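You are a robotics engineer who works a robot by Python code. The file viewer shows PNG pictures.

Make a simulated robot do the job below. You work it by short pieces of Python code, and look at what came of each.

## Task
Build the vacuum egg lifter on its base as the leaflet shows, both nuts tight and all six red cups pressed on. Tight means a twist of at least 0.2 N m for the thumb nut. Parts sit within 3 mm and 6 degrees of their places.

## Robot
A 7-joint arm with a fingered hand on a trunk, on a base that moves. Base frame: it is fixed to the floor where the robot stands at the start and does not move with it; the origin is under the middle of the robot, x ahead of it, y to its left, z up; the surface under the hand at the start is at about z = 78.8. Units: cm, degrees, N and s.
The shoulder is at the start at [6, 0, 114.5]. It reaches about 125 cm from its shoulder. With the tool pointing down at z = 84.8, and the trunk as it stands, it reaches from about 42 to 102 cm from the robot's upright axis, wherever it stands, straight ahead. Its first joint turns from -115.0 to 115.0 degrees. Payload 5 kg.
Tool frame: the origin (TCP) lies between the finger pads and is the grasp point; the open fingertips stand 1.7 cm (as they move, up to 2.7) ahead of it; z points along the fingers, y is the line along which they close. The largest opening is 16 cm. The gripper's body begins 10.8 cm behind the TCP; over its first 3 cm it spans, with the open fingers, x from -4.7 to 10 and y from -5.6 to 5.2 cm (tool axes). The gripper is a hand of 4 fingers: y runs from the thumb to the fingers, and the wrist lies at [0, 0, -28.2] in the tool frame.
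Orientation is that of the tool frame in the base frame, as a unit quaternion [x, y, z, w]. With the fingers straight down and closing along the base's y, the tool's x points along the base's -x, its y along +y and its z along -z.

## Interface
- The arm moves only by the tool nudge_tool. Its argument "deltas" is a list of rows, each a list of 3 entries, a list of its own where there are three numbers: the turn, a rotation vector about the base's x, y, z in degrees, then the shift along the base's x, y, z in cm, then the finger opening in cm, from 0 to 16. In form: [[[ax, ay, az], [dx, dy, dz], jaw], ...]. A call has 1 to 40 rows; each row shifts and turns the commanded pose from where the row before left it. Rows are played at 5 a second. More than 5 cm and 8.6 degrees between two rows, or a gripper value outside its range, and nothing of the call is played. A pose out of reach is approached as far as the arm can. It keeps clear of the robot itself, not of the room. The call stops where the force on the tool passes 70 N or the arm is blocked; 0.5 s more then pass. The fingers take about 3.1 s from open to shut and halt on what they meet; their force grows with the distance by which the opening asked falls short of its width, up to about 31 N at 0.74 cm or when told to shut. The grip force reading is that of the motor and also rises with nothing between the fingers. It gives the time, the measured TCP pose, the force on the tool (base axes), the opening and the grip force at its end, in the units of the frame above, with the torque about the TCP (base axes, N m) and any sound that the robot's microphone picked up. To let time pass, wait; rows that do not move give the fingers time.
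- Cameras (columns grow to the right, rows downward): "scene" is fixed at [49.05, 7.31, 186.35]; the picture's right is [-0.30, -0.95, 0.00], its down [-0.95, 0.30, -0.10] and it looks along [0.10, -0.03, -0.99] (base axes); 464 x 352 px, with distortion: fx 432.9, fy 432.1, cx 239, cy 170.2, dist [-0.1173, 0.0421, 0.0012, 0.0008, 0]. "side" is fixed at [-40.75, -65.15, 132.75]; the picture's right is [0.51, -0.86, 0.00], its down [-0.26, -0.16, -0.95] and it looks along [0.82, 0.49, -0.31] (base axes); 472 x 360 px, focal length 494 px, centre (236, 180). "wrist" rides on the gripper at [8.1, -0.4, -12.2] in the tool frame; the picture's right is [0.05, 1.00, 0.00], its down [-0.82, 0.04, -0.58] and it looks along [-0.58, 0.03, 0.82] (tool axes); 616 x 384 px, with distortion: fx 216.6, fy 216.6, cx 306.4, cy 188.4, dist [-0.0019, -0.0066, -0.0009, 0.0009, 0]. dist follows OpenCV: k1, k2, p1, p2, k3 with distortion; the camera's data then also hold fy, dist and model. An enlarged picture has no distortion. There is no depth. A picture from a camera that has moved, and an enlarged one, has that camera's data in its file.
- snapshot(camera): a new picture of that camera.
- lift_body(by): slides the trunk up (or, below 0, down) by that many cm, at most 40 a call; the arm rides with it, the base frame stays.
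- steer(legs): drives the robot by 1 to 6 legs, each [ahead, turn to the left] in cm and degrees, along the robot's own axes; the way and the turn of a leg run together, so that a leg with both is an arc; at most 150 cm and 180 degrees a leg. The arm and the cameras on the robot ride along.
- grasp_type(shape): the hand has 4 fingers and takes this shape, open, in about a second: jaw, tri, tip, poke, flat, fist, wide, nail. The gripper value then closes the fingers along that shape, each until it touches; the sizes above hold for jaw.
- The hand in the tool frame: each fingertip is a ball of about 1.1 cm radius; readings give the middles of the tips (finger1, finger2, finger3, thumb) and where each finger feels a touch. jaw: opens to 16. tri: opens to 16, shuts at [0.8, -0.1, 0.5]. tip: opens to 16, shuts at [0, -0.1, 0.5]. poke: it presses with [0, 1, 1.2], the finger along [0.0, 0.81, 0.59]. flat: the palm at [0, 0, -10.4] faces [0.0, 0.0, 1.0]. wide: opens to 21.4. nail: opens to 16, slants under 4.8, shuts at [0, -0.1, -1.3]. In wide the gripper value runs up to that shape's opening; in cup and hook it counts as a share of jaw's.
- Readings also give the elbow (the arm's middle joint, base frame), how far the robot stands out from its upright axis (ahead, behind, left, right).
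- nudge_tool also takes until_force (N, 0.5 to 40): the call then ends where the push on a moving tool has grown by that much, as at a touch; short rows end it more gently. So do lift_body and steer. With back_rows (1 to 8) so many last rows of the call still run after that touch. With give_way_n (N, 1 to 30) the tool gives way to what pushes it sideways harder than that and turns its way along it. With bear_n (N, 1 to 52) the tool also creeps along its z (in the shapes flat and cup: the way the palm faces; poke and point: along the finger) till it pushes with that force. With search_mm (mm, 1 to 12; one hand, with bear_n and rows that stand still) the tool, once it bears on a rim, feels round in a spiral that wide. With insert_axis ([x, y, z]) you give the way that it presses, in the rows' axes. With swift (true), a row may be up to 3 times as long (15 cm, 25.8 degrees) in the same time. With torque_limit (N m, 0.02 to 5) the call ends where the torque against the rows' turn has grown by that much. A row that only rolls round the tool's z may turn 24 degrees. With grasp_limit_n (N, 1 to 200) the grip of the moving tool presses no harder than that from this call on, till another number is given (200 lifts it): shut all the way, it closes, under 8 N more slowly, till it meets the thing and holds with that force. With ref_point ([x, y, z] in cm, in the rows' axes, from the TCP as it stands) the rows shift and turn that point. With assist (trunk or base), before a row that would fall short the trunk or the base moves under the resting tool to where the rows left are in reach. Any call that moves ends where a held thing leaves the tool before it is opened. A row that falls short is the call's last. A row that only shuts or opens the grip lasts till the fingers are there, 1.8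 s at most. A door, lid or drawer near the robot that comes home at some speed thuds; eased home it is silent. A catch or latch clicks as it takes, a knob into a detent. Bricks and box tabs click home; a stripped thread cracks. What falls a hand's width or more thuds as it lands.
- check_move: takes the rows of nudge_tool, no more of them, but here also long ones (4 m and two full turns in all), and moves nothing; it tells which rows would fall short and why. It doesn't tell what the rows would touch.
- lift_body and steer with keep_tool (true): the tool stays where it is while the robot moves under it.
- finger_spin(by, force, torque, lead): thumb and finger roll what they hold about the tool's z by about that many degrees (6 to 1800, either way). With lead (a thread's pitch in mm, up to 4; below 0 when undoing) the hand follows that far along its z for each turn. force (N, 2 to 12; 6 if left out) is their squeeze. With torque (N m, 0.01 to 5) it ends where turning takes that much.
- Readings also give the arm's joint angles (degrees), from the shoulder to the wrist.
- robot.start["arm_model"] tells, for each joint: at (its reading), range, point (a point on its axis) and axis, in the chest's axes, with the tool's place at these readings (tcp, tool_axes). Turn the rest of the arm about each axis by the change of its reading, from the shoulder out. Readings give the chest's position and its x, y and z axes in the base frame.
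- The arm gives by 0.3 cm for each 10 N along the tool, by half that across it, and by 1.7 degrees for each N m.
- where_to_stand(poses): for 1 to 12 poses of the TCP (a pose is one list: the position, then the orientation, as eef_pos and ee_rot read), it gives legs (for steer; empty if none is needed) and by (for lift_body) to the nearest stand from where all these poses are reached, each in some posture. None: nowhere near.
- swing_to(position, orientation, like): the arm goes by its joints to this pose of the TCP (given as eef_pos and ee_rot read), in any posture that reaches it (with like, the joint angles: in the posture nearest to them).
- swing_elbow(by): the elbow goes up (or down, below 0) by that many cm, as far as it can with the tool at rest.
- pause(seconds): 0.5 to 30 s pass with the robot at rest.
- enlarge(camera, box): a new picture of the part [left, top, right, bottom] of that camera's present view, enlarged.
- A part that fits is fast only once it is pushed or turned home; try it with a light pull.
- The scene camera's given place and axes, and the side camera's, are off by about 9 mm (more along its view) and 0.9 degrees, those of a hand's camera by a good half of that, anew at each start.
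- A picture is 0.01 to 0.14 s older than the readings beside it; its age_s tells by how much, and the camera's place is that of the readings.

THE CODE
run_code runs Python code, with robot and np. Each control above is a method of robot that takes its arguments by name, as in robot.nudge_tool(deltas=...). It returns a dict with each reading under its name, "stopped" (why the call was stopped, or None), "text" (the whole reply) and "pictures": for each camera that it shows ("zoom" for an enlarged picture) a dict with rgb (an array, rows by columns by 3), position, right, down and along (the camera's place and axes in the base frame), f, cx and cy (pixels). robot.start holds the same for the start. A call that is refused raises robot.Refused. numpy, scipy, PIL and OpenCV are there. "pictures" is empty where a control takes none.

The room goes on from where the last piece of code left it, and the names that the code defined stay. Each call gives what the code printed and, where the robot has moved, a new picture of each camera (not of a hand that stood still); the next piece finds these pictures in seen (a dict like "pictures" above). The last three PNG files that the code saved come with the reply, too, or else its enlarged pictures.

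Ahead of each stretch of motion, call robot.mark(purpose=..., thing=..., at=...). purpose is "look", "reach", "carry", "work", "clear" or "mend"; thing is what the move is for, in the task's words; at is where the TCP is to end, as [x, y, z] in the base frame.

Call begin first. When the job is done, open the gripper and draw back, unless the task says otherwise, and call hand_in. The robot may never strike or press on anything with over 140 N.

Request:
begin()

```text
The code runs in /workdir/runs/start0.
t: 0.0
eef_pos: [54.38, -38.37, 114.71]
ee_rot: [0.0, 1.0, 0.0, 0.0]
wrist_force: [-0.2, 0.7, 0.5]
torque: [0.02, 0.02, -0.01]
width: 15.97
gripper_force: 0.1
shape: jaw
fingertips: [[2.98, 8.97, 0.59], [-0.05, 9.06, 0.66], [-2.99, 9.04, 0.76], [-0.04, -9.2, 0.49]]
joint angles: [58.4, 18.8, 24.8, 100.9, -8.7, 62.2, -120.7]
elbow: [18.14, -15.49, 160.54]
trunk travel left (down, up): [-50.0, 49.0]
robot x, y, heading: [0.05, -0.02, 0.2]
stands out: [60.8, 31.0, 35.0, 49.1]
chest position: [-0.08, -0.05, 114.55]
chest axes: [[1.0, 0.0, -0.0001], [0.0, 1.0, 0.0001], [0.0001, -0.0001, 1.0]]
at 0 s; pictures: scene, wrist, side
```

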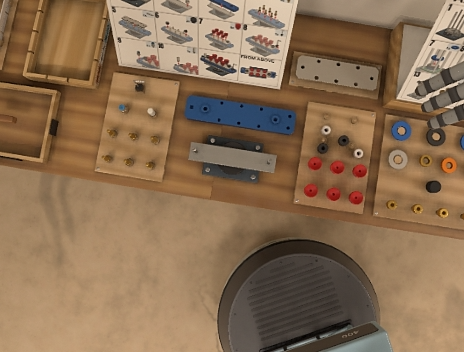

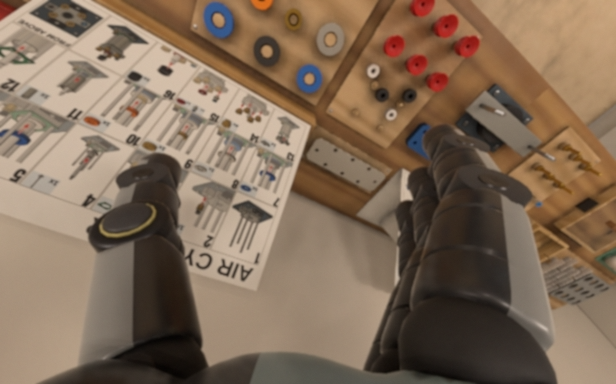

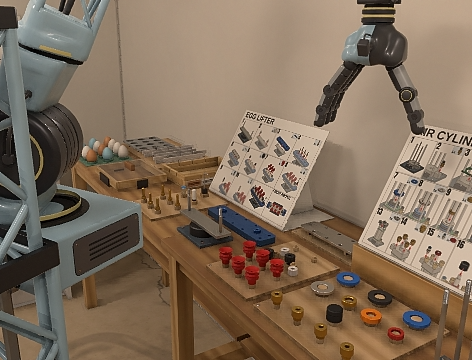

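```python
print(robot.start.keys())
for k,v in robot.start['pictures'].items():
    print(k,{a:(b if a!='rgb' else b.shape) for a,b in v.items()})
print(robot.start['arm_model'])
from PIL import Image
def save(p,name):
    Image.fromarray(np.asarray(p['rgb']).astype(np.uint8)).save(name)
r=robot.enlarge(camera='side',box=[205,105,335,235])
print({a:(b if a!='rgb' else b.shape) for a,b in r['pictures']['zoom'].items()})
save(r['pictures']['zoom'],'z1.png')
r=robot.enlarge(camera='scene',box=[105,0,305,100])
save(r['pictures']['zoom'],'z2.png')
print(r['text'])
```

```text
dict_keys(['stopped', 'text', 't', 'eef_pos', 'ee_rot', 'wrist_force', 'torque', 'width', 'gripper_force', 'shape', 'fingertips', 'joint angles', 'elbow', 'trunk travel left (down, up)', 'robot x, y, heading', 'stands out', 'chest position', 'chest axes', 'pictures', 'arm_model'])
scene {'position': array([ 49.05,   7.31, 186.35]), 'right': array([-0.303, -0.953,  0.   ]), 'down': array([-0.9481,  0.3014, -0.1013]), 'along': array([ 0.0965, -0.0307, -0.9949]), 'f': 432.9, 'cx': 239.0, 'cy': 170.2, 'fy': 432.1, 'dist': array([-0.1173,  0.0421,  0.0012,  0.0008,  0.    ]), 'model': 'radial', 'age_s': 0.069, 'rgb': (352, 464, 3)}
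wrist {'position': array([ 46.15, -38.85, 126.83]), 'right': array([-0.0503,  0.9988,  0.002 ]), 'down': array([0.8146, 0.0398, 0.5785]), 'along': array([ 0.5778,  0.0307, -0.8156]), 'f': 216.6, 'cx': 306.4, 'cy': 188.4, 'fy': 216.6, 'dist': array([-0.0019, -0.0066, -0.0009,  0.0009,  0.    ]), 'model': 'radial', 'age_s': 0.097, 'rgb': (384, 616, 3)}
side {'position': array([-40.75, -65.15, 132.75]), 'right': array([ 0.5143, -0.8576,  0.    ]), 'down': array([-0.2622, -0.1572, -0.9521]), 'along': array([ 0.8166,  0.4897, -0.3057]), 'f': 494.5, 'cx': 236.0, 'cy': 180.0, 'age_s': 0.089, 'rgb': (360, 472, 3)}
{'at': [58.44, 18.77, 24.82, 100.9, -8.75, 62.22, -120.69], 'range': [[-112.0, 112.0], [-18.0, 155.0], [-147.0, 147.0], [2.0, 147.0], [-164.0, 164.0], [-115.0, 115.0], [-172.0, 172.0]], 'point': [[5.99, 0.01, -9.99], [5.99, 0.01, 0.01], [8.51, -4.09, 14.19], [17.89, -15.89, 46.01], [30.48, -24.13, 42.93], [54.33, -38.28, 28.33], [54.33, -38.27, 21.33]], 'axis': [[0.0001, -0.0001, -1.0], [0.8521, 0.5234, 0.0], [0.1683, -0.2741, 0.9469], [0.5654, 0.8137, 0.135], [0.7611, -0.4516, -0.4657], [0.5105, 0.8599, 0.0004], [0.0005, 0.0002, -1.0]], 'slides': [False, False, False, False, False, False, False], 'tcp': [54.34, -38.27, 0.16], 'tool_axes': [[-1.0, 0.0001, -0.0005], [0.0001, 1.0, 0.0002], [0.0005, 0.0002, -1.0]]}
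{'position': array([-40.75, -65.15, 132.75]), 'right': array([ 0.5143, -0.8576,  0.    ]), 'down': array([-0.2622, -0.1572, -0.9521]), 'along': array([ 0.8166,  0.4897, -0.3057]), 'f': 1369.5, 'cx': 141.8, 'cy': 207.7, 'age_s': 0.089, 'rgb': (360, 472, 3)}
2.26 times; it has an f, cx and cy of its own
at 0 s; pictures: z1.png, z2.png
```

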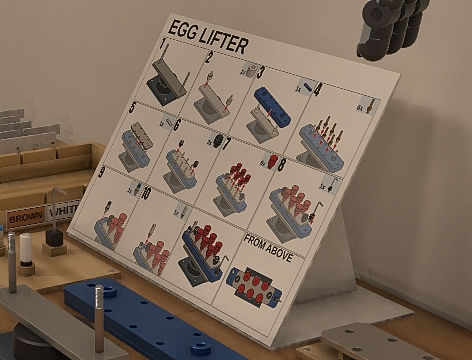

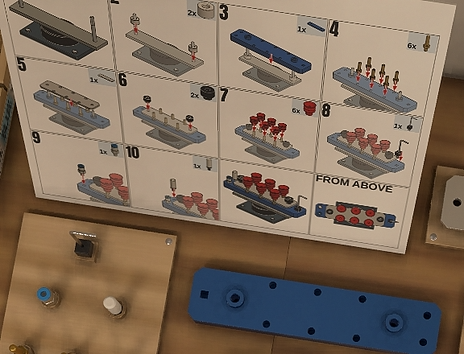

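```python
import cv2
def zoom(cam,box,name=None,scale=2):
    r=robot.enlarge(camera=cam,box=list(box))
    p=r['pictures']['zoom']
    if name:
        im=np.asarray(p['rgb']).astype(np.uint8)
        im=cv2.resize(im,None,fx=scale,fy=scale,interpolation=cv2.INTER_CUBIC)
        Image.fromarray(im).save(name)
    return p
zoom('scene',[105,-0,185,60],'z1.png')
zoom('scene',[160,0,240,60],'z2.png')
zoom('scene',[220,0,300,60],'z3.png')
```

```text
at 0 s; pictures: z1.png, z2.png, z3.png
```

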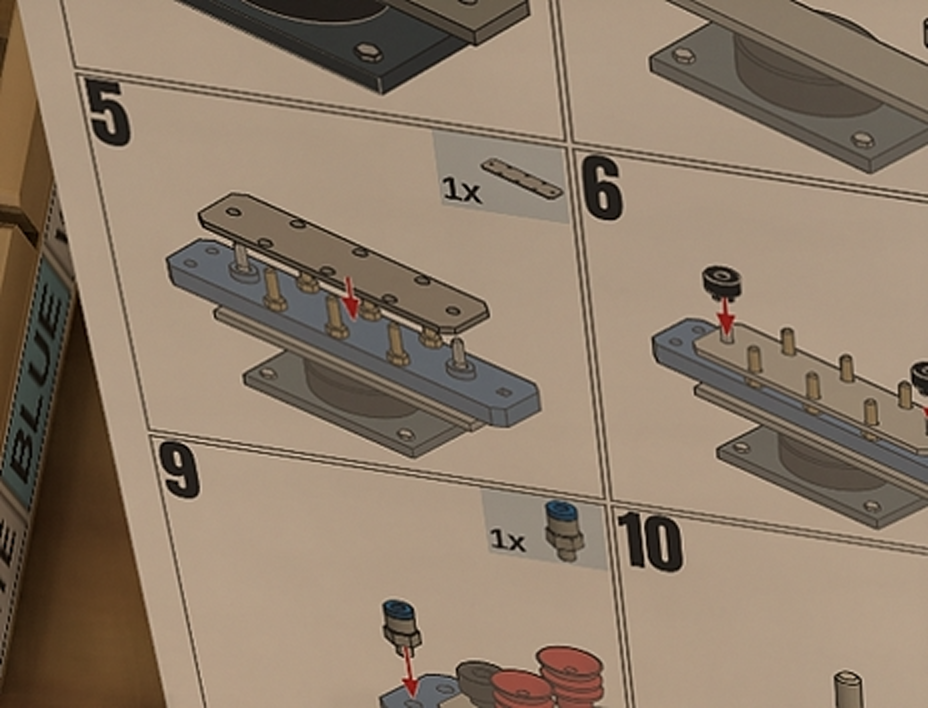

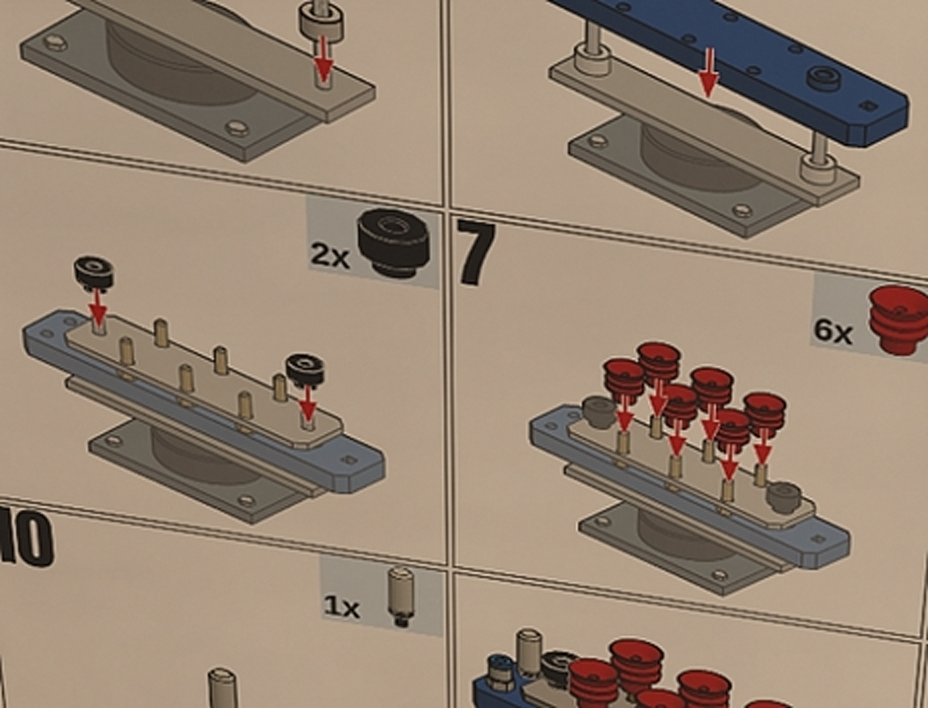

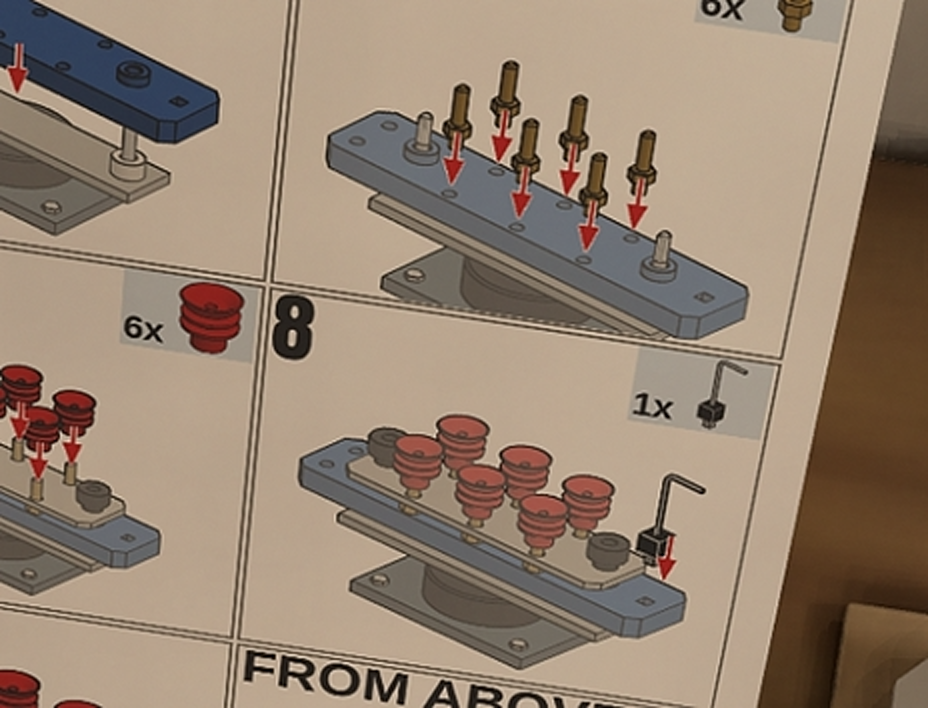

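```python
zoom('scene',[112,32,192,92],'z1.png')
zoom('scene',[160,32,240,92],'z2.png')
zoom('scene',[220,36,300,96],'z3.png')
```

```text
at 0 s; pictures: z1.png, z2.png, z3.png
```

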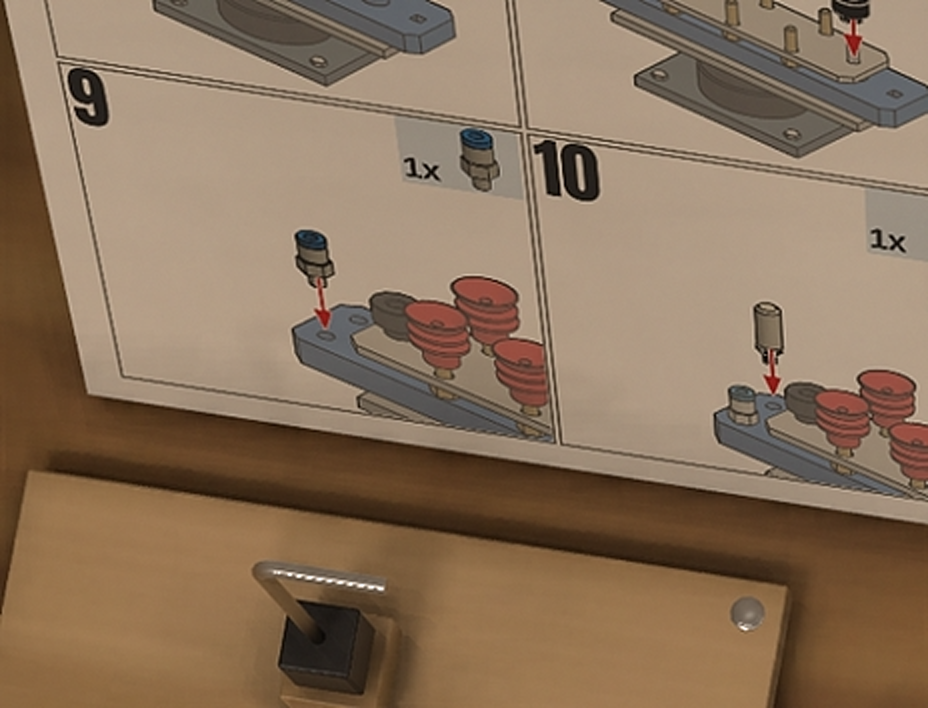

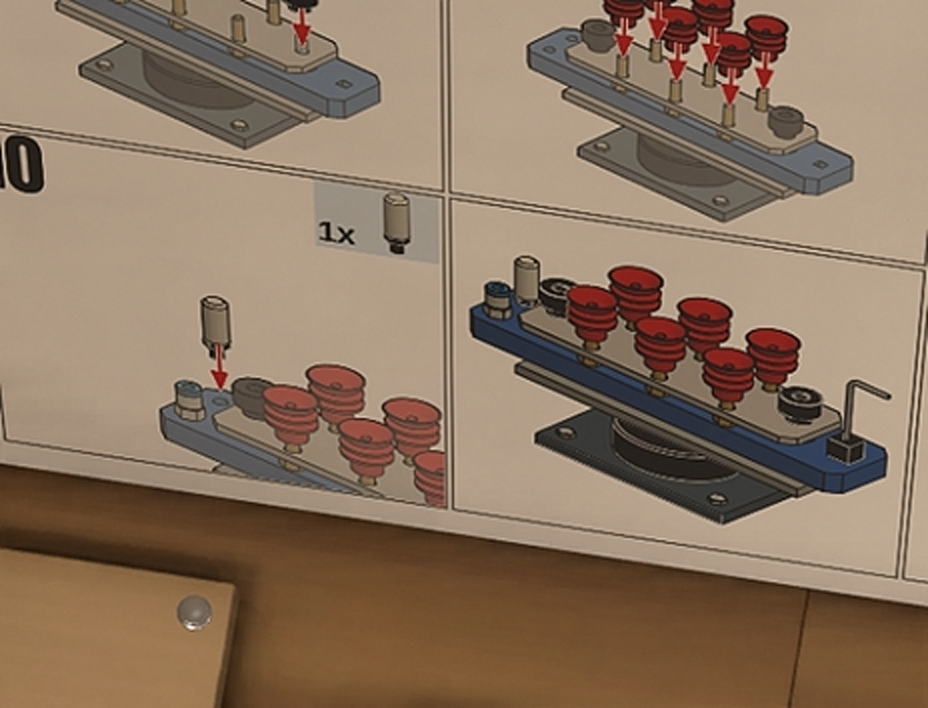

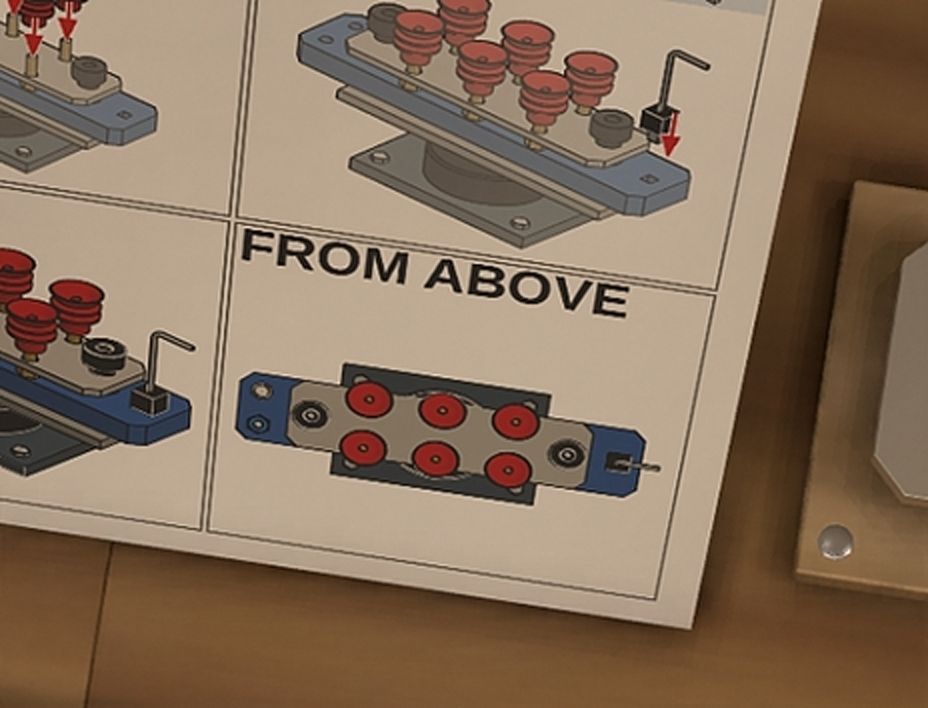

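```python
zoom('scene',[85,65,185,185],'z1.png')
zoom('scene',[175,90,305,190],'z2.png')
zoom('scene',[280,45,400,215],'z3.png')
```

```text
at 0 s; pictures: z1.png, z2.png, z3.png
```

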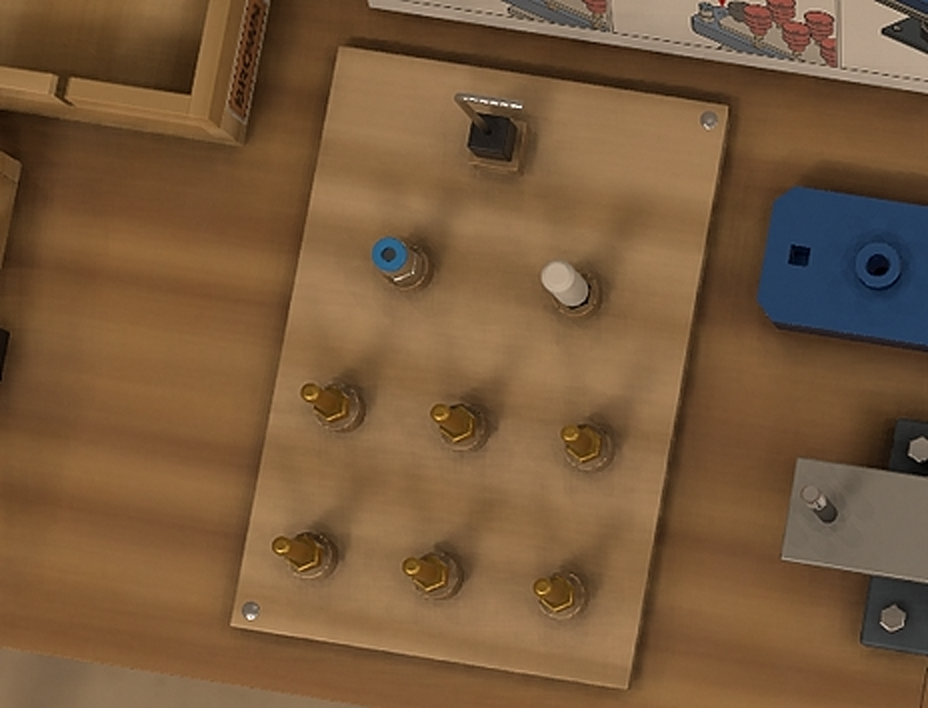

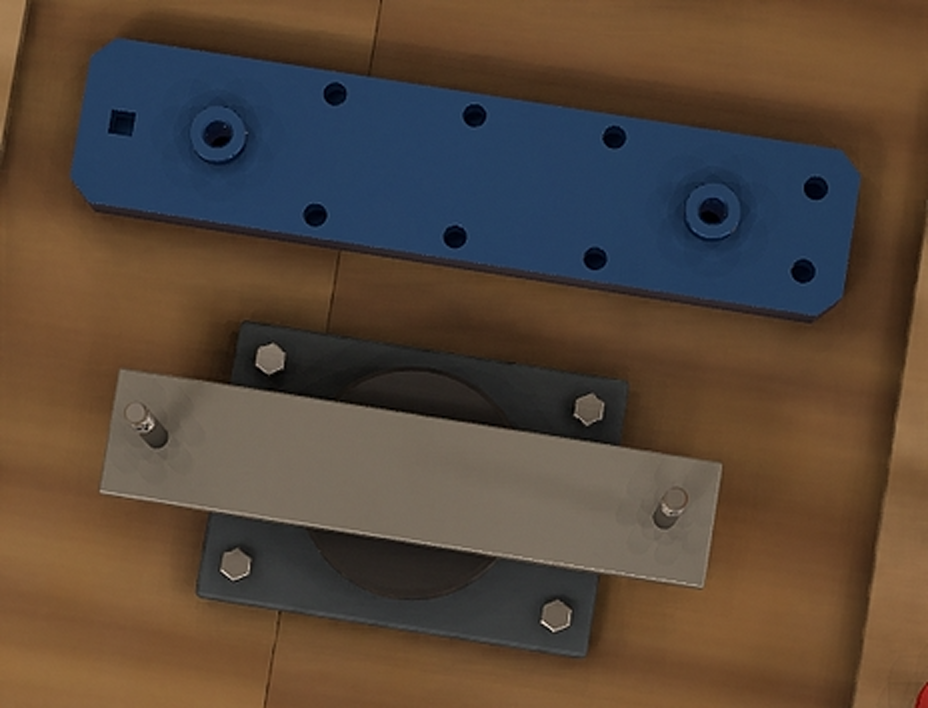

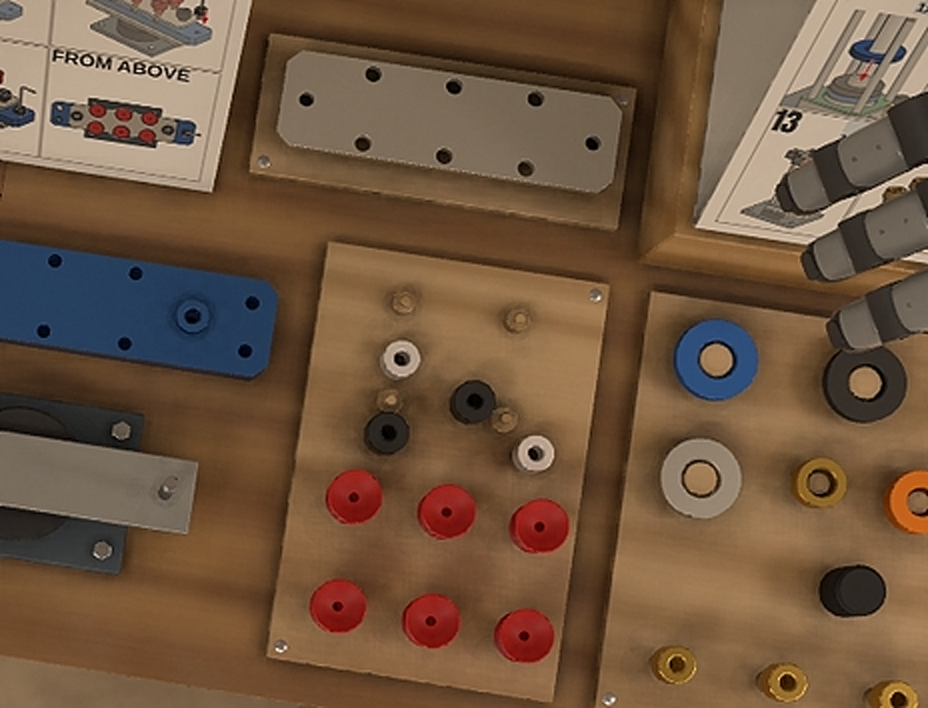

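```python
zoom('side',[230,115,310,175],'z1.png')
zoom('side',[210,225,310,300],'z2.png')
zoom('side',[135,175,245,255],'z3.png')
```

```text
at 0 s; pictures: z1.png, z2.png, z3.png
```

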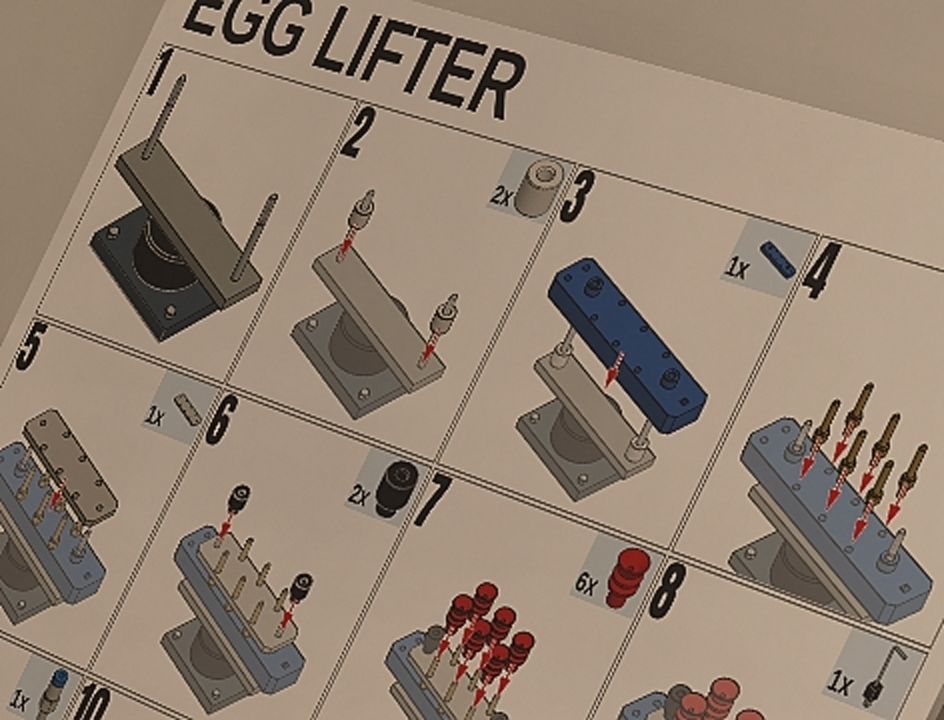

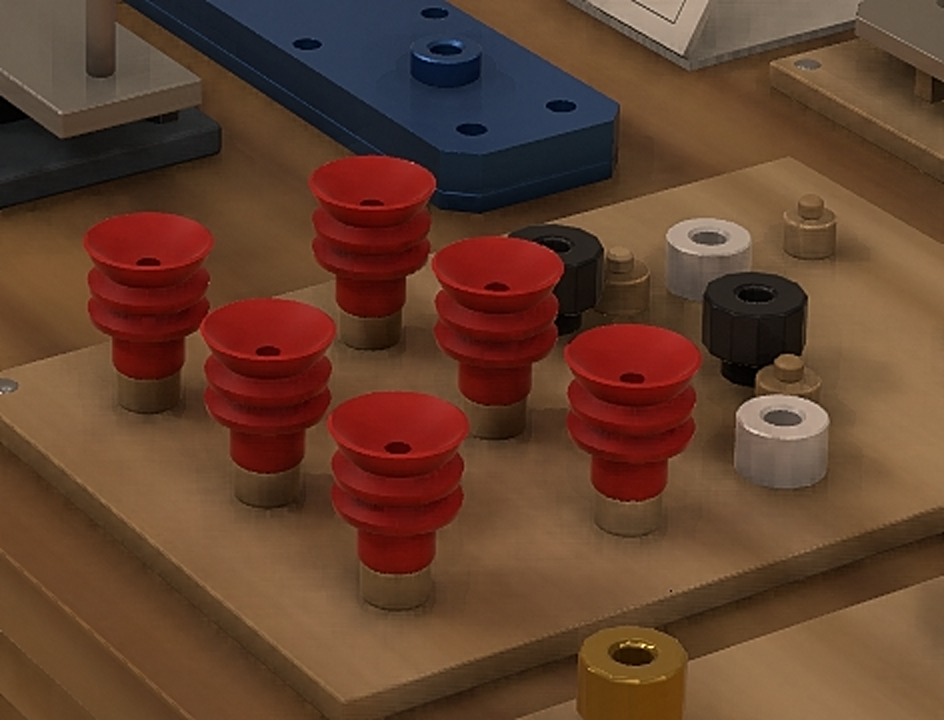

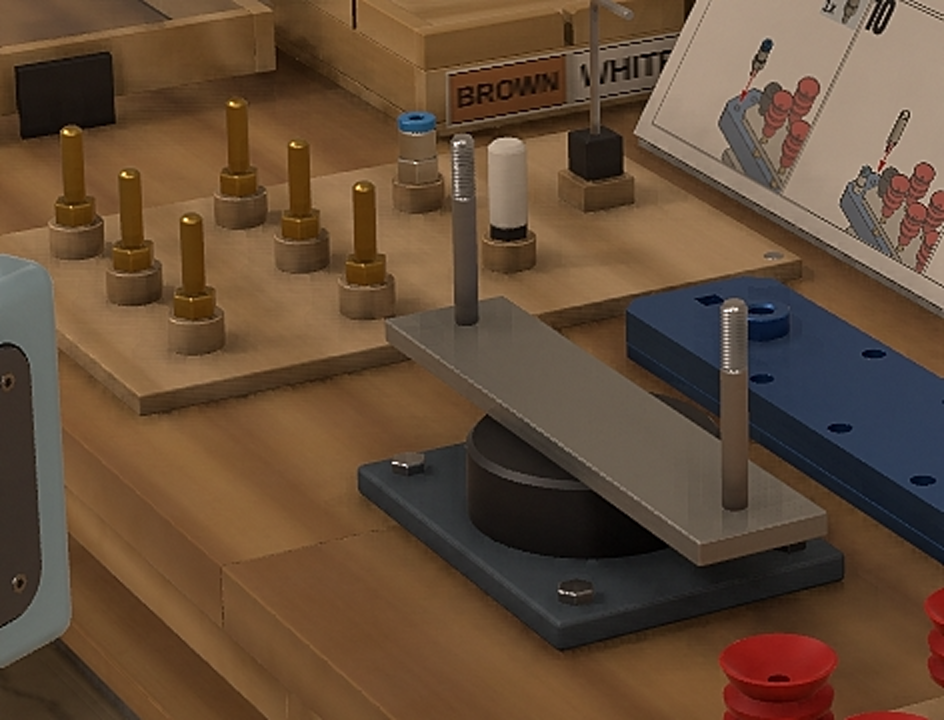

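```python
zoom('scene',[300,110,380,170],'z1.png')
zoom('side',[280,205,370,275],'z2.png')
zoom('scene',[285,45,390,100],'z3.png')
```

```text
at 0 s; pictures: z1.png, z2.png, z3.png
```

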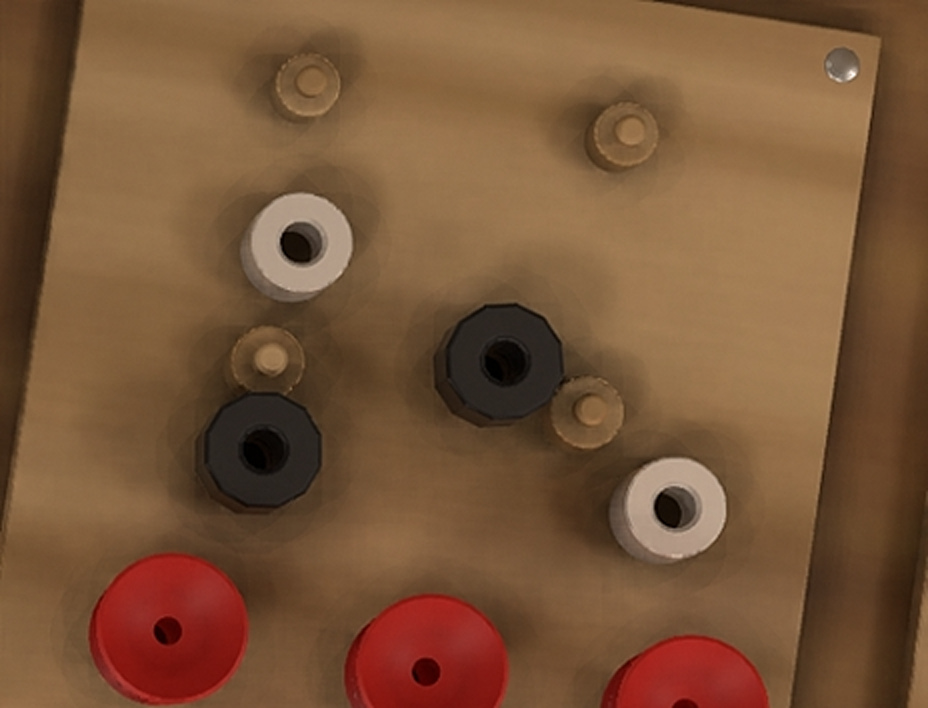

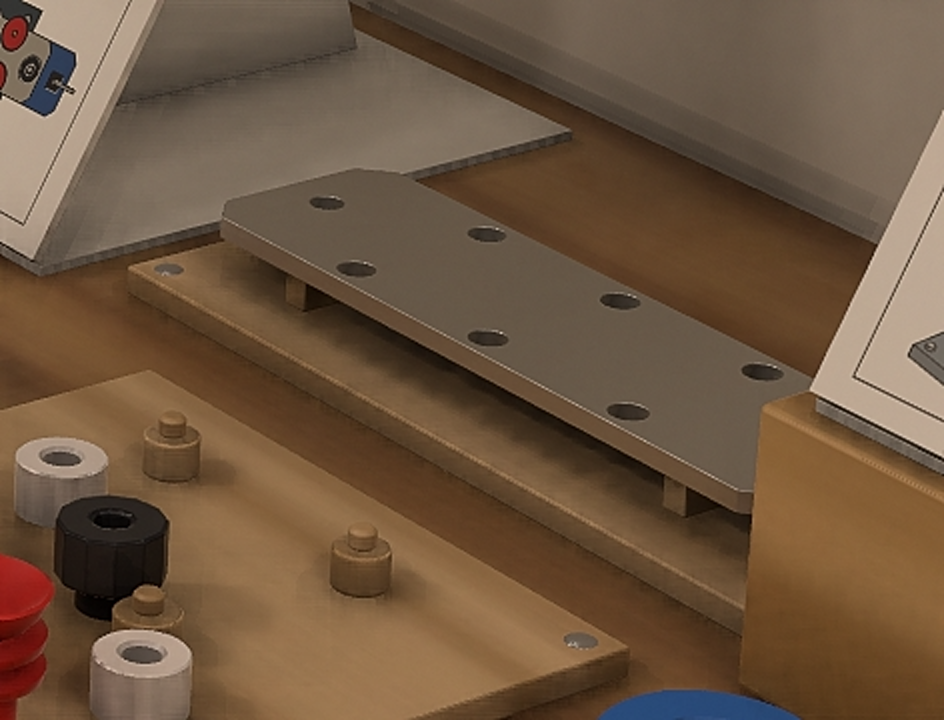

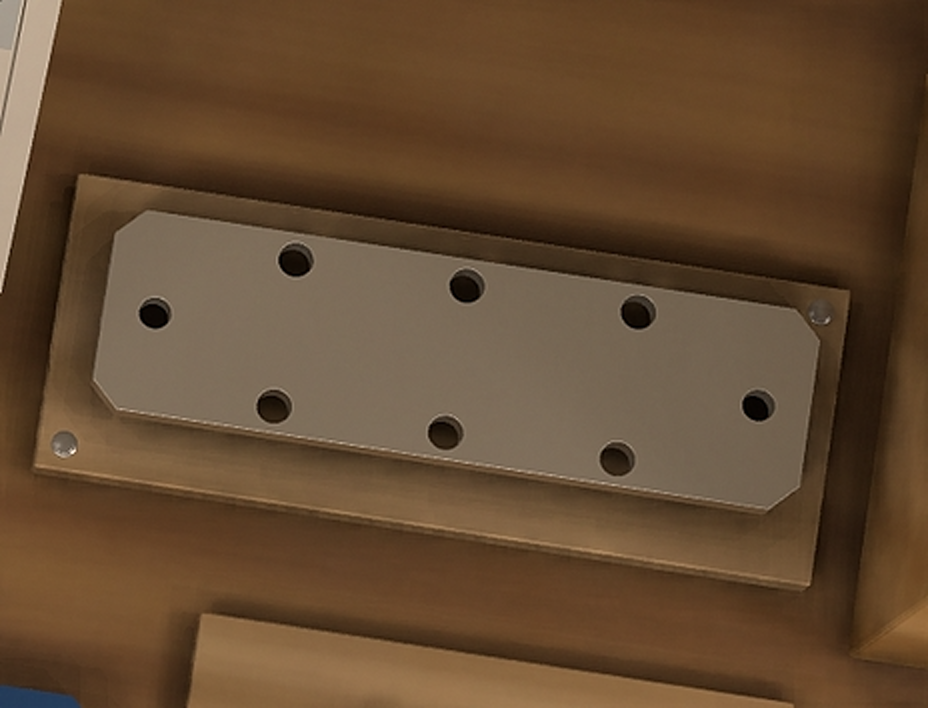

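```python
import time, os, pickle
t0=time.time()
p=zoom('scene',[300,110,377,168]); print({a:b for a,b in p.items() if a!='rgb'}); print(time.time()-t0)
p=zoom('scene',[100,110,177,168]); print({a:b for a,b in p.items() if a!='rgb'})
p=zoom('side',[100,110,178,170]); print({a:b for a,b in p.items() if a!='rgb'})
p=zoom('wrist',[350,20,452,84],'z1.png'); print({a:b for a,b in p.items() if a!='rgb'})
print(os.getcwd(),os.listdir('.'))
print(robot.start['text'])
import scipy; print(scipy.__version__,cv2.__version__)
```

```text
{'position': array([ 49.05,   7.31, 186.35]), 'right': array([-0.303, -0.953,  0.   ]), 'down': array([-0.9481,  0.3014, -0.1013]), 'along': array([ 0.0965, -0.0307, -0.9949]), 'f': 2552.2, 'cx': -360.6, 'cy': 364.1, 'age_s': 0.069}
0.47373032569885254
{'position': array([ 49.05,   7.31, 186.35]), 'right': array([-0.303, -0.953,  0.   ]), 'down': array([-0.9481,  0.3014, -0.1013]), 'along': array([ 0.0965, -0.0307, -0.9949]), 'f': 2543.6, 'cx': 829.4, 'cy': 363.8, 'age_s': 0.069}
{'position': array([-40.75, -65.15, 132.75]), 'right': array([ 0.5143, -0.8576,  0.    ]), 'down': array([-0.2622, -0.1572, -0.9521]), 'along': array([ 0.8166,  0.4897, -0.3057]), 'f': 2967.3, 'cx': 818.0, 'cy': 420.0, 'age_s': 0.089}
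{'position': array([ 46.15, -38.85, 126.83]), 'right': array([-0.0503,  0.9988,  0.002 ]), 'down': array([0.8146, 0.0398, 0.5785]), 'along': array([ 0.5778,  0.0307, -0.8156]), 'f': 1283.3, 'cx': -254.8, 'cy': 1003.1, 'age_s': 0.097}
/workdir/runs/start0 ['now.json', '.link', '.new', '.mark', '.shown', 'z3.png', 'z1.png', 'printed.txt', 'pics', 'z2.png']
t: 0.0
eef_pos: [54.38, -38.37, 114.71]
ee_rot: [0.0, 1.0, 0.0, 0.0]
wrist_force: [-0.2, 0.7, 0.5]
torque: [0.02, 0.02, -0.01]
width: 15.97
gripper_force: 0.1
shape: jaw
fingertips: [[2.98, 8.97, 0.59], [-0.05, 9.06, 0.66], [-2.99, 9.04, 0.76], [-0.04, -9.2, 0.49]]
joint angles: [58.4, 18.8, 24.8, 100.9, -8.7, 62.2, -120.7]
elbow: [18.14, -15.49, 160.54]
trunk travel left (down, up): [-50.0, 49.0]
robot x, y, heading: [0.05, -0.02, 0.2]
stands out: [60.8, 31.0, 35.0, 49.1]
chest position: [-0.08, -0.05, 114.55]
chest axes: [[1.0, 0.0, -0.0001], [0.0, 1.0, 0.0001], [0.0001, -0.0001, 1.0]]
1.16.1 4.12.0
at 0 s; pictures: z1.png
```

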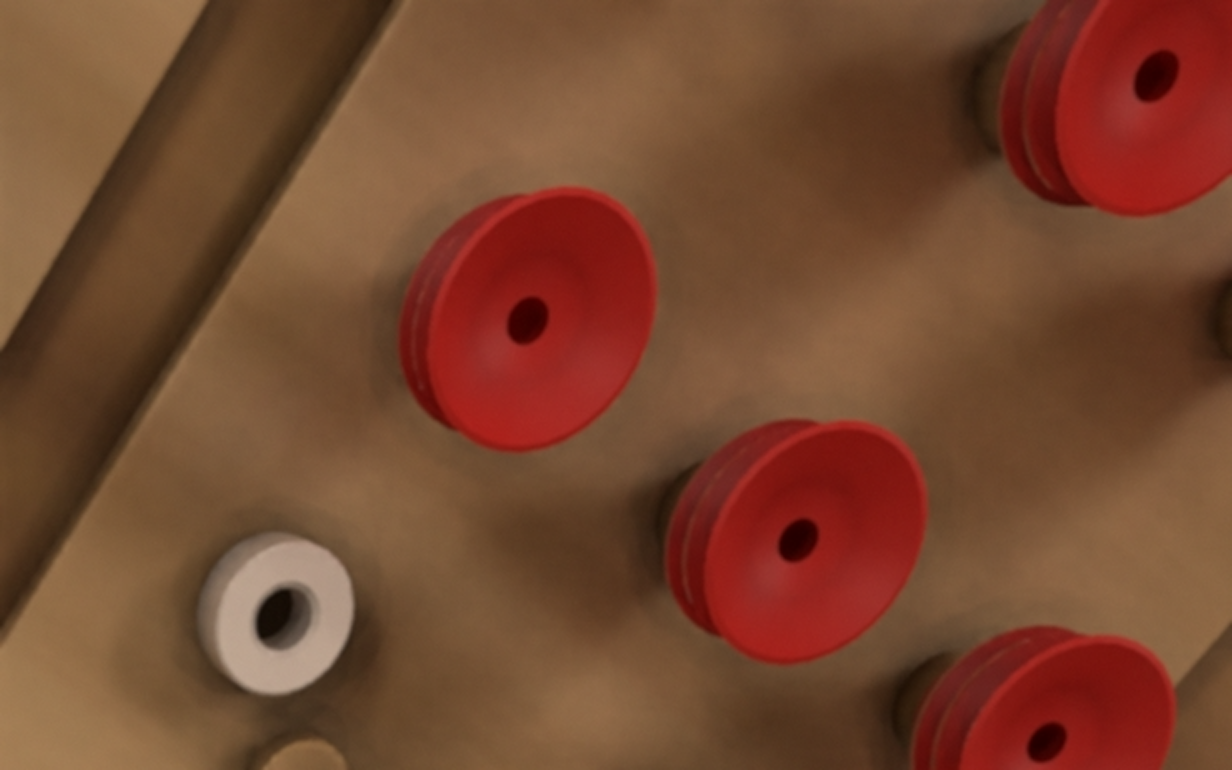

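```python
from scipy.spatial.transform import Rotation as Rot
from scipy.optimize import least_squares
from scipy import ndimage as ndi
np.set_printoptions(precision=3,suppress=True,linewidth=160)
SZ={'scene':(464,352),'side':(472,360),'wrist':(616,384)}
K0={k:robot.start['pictures'][k] for k in SZ}
CORR={k:np.zeros(6) for k in SZ}   # dpos (camera axes, cm), drot (camera axes, rad)
last=robot.start
def ortho3(R):
    u,s,vt=np.linalg.svd(R); return u@vt
class Shot:
    def __init__(s,cam,box=None,mag=6):
        W,H=SZ[cam]; s.cam=cam
        if box is None: box=[0,0,W,H]
        box=[max(0,box[0]),max(0,box[1]),min(W,box[2]),min(H,box[3])]
        tw,th=W/mag,H/mag
        nx=max(1,int(np.ceil((box[2]-box[0]-tw)/(tw*0.9)-1e-6))+1); ny=max(1,int(np.ceil((box[3]-box[1]-th)/(th*0.9)-1e-6))+1)
        xs=np.linspace(box[0],box[2]-tw,nx) if nx>1 else [np.clip((box[0]+box[2]-tw)/2,0,W-tw)]
        ys=np.linspace(box[1],box[3]-th,ny) if ny>1 else [np.clip((box[1]+box[3]-th)/2,0,H-th)]
        tiles=[]
        for y in ys:
            for x in xs:
                tiles.append(robot.enlarge(camera=cam,box=[float(x),float(y),float(min(W,x+tw)),float(min(H,y+th))])['pictures']['zoom'])
        p=tiles[0]
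        s.p0=np.array(p['position'],float); s.R0=ortho3(np.array([p['right'],p['down'],p['along']],float).T)
        s.f=K0[cam]['f']*mag
        x0=min((0-t['cx'])/t['f'] for t in tiles); x1=max((W-t['cx'])/t['f'] for t in tiles)
        y0=min((0-t['cy'])/t['f'] for t in tiles); y1=max((H-t['cy'])/t['f'] for t in tiles)
        s.cx=-x0*s.f; s.cy=-y0*s.f
        w=int((x1-x0)*s.f); h=int((y1-y0)*s.f)
        acc=np.zeros((h,w,3),np.float32); wt=np.zeros((h,w),np.float32)
        wx=np.minimum(np.arange(W)+1,W-np.arange(W)).clip(0,20); wy=np.minimum(np.arange(H)+1,H-np.arange(H)).clip(0,20)
        ww=np.outer(wy,wx).astype(np.float32)
        for t in tiles:
            k=s.f/t['f']
            # pixel index i has its middle at i+0.5 in the coordinates of cx, cy
            M=np.array([[k,0,s.cx-k*t['cx']+0.5*k-0.5],[0,k,s.cy-k*t['cy']+0.5*k-0.5]])
            a=cv2.warpAffine(np.asarray(t['rgb']).astype(np.float32)*ww[...,None],M,(w,h),flags=cv2.INTER_LINEAR)
            acc+=a; wt+=cv2.warpAffine(ww,M,(w,h),flags=cv2.INTER_LINEAR)
        s.im=(acc/np.maximum(wt,1e-6)[...,None]).clip(0,255).astype(np.uint8)
        s.tp=np.array(last['eef_pos'],float); s.tR=Rot.from_quat(last['ee_rot']).as_matrix(); s.t=last['t']
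        s.tips=np.array(last['fingertips'],float); s.d=np.zeros(6)
    def pose(s,corr=None,d=None):
        c=CORR[s.cam] if corr is None else corr
        p=s.p0+s.R0@c[:3]; R=s.R0@Rot.from_rotvec(c[3:6]).as_matrix()
        if s.cam=='wrist':
            d=s.d if d is None else d
            Q=Rot.from_rotvec(d[3:]).as_matrix(); p=s.tp+Q@(p-s.tp)+d[:3]; R=Q@R
        return p,R
    def projn(s,P,corr=None,d=None):
        p,R=s.pose(corr,d); q=(np.asarray(P,float)-p)@R
        return q[...,:2]/q[...,2:3]
    def proj(s,P):
        return s.projn(P)*s.f+[s.cx,s.cy]
    def ray(s,uv):
        p,R=s.pose(); n=(np.asarray(uv,float)-[s.cx,s.cy])/s.f
        d=np.concatenate([n,np.ones(n.shape[:-1]+(1,))],-1)@R.T
        return p,d/np.linalg.norm(d,axis=-1,keepdims=True)
    def back(s,uv,z):
        p,d=s.ray(uv); return p+d*((z-p[2])/d[...,2:3])
    def sample(s,P):
        uv=s.proj(P).astype(np.float32)-0.5
        return cv2.remap(s.im,uv[...,0],uv[...,1],cv2.INTER_CUBIC)
t0=time.time()
S0=Shot('scene',[85,20,400,225]); print(time.time()-t0,S0.im.shape)
D0=Shot('side',[130,170,370,305]); print(time.time()-t0,D0.im.shape)
W0=Shot('wrist',[290,0,616,230]); print(time.time()-t0,W0.im.shape)
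Image.fromarray(S0.im).save('z1.png');Image.fromarray(D0.im).save('z2.png');Image.fromarray(W0.im).save('z3.png')
```

```text
Traceback (most recent call last):
  File "code8", line 66, in <module>
    S0=Shot('scene',[85,20,400,225]); print(time.time()-t0,S0.im.shape)
  File "code8", line 39, in __init__
    a=cv2.warpAffine(np.asarray(t['rgb']).astype(np.float32)*ww[...,None],M,(w,h),flags=cv2.INTER_LINEAR)
                     ~~~~~~~~~~~~~~~~~~~~~~~~~~~~~~~~~~~~~~~^~~~~~~~~~~~~
ValueError: operands could not be broadcast together with shapes (354,464,3) (352,464,1)
at 0 s; pictures: 040_zoom.png, 041_zoom.png, 042_zoom.png
```

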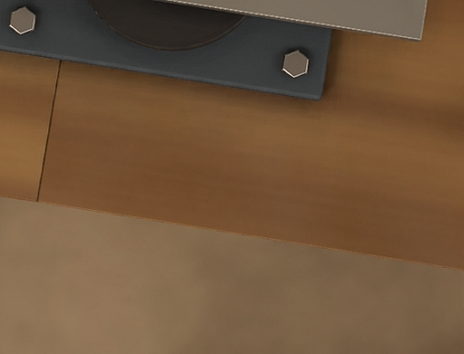

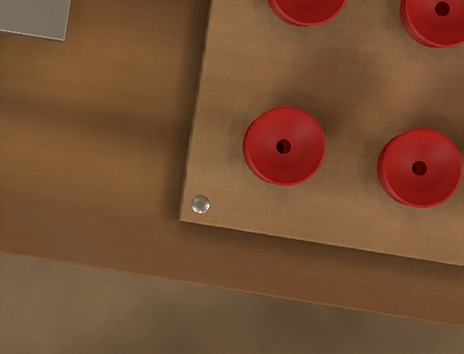

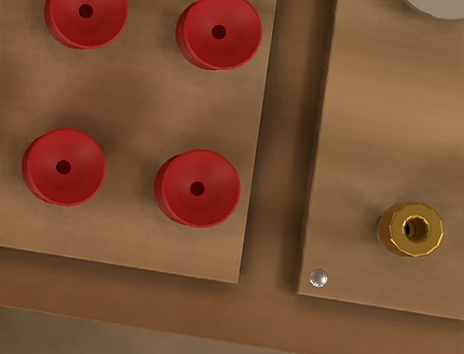

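```python
def _init(s,cam,box=None,mag=6):
    W,H=SZ[cam]; s.cam=cam
    if box is None: box=[0,0,W,H]
    box=[max(0,box[0]),max(0,box[1]),min(W,box[2]),min(H,box[3])]
    tw,th=W/mag,H/mag
    nx=max(1,int(np.ceil((box[2]-box[0]-tw)/(tw*0.9)-1e-6))+1); ny=max(1,int(np.ceil((box[3]-box[1]-th)/(th*0.9)-1e-6))+1)
    xs=np.linspace(box[0],box[2]-tw,nx) if nx>1 else [np.clip((box[0]+box[2]-tw)/2,0,W-tw)]
    ys=np.linspace(box[1],box[3]-th,ny) if ny>1 else [np.clip((box[1]+box[3]-th)/2,0,H-th)]
    tiles=[]
    for y in ys:
        for x in xs:
            tiles.append(robot.enlarge(camera=cam,box=[float(x),float(y),float(min(W,x+tw)),float(min(H,y+th))])['pictures']['zoom'])
    p=tiles[0]
    s.p0=np.array(p['position'],float); s.R0=ortho3(np.array([p['right'],p['down'],p['along']],float).T)
    s.f=K0[cam]['f']*mag
    x0=min((0-t['cx'])/t['f'] for t in tiles); x1=max((t['rgb'].shape[1]-t['cx'])/t['f'] for t in tiles)
    y0=min((0-t['cy'])/t['f'] for t in tiles); y1=max((t['rgb'].shape[0]-t['cy'])/t['f'] for t in tiles)
    s.cx=-x0*s.f; s.cy=-y0*s.f
    w=int((x1-x0)*s.f); h=int((y1-y0)*s.f)
    acc=np.zeros((h,w,3),np.float32); wt=np.zeros((h,w),np.float32)
    for t in tiles:
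        H_,W_=t['rgb'].shape[:2]
        wx=np.minimum(np.arange(W_)+1,W_-np.arange(W_)).clip(0,20); wy=np.minimum(np.arange(H_)+1,H_-np.arange(H_)).clip(0,20)
        ww=np.outer(wy,wx).astype(np.float32)
        k=s.f/t['f']
        M=np.array([[k,0,s.cx-k*t['cx']+0.5*k-0.5],[0,k,s.cy-k*t['cy']+0.5*k-0.5]])
        acc+=cv2.warpAffine(np.asarray(t['rgb']).astype(np.float32)*ww[...,None],M,(w,h),flags=cv2.INTER_LINEAR)
        wt+=cv2.warpAffine(ww,M,(w,h),flags=cv2.INTER_LINEAR)
    s.im=(acc/np.maximum(wt,1e-6)[...,None]).clip(0,255).astype(np.uint8)
    s.tp=np.array(last['eef_pos'],float); s.tR=Rot.from_quat(last['ee_rot']).as_matrix(); s.t=last['t']
    s.tips=np.array(last['fingertips'],float); s.d=np.zeros(6)
Shot.__init__=_init
t0=time.time()
S0=Shot('scene',[85,20,400,225]); print(time.time()-t0,S0.im.shape)
D0=Shot('side',[130,170,370,305]); print(time.time()-t0,D0.im.shape)
W0=Shot('wrist',[290,0,616,230]); print(time.time()-t0,W0.im.shape)
Image.fromarray(S0.im).save('z1.png');Image.fromarray(D0.im).save('z2.png');Image.fromarray(W0.im).save('z3.png')
```

```text
13.203942775726318 (1268, 1951, 3)
19.482985734939575 (810, 1439, 3)
35.72994875907898 (1486, 2094, 3)
at 0 s; pictures: z1.png, z2.png
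```

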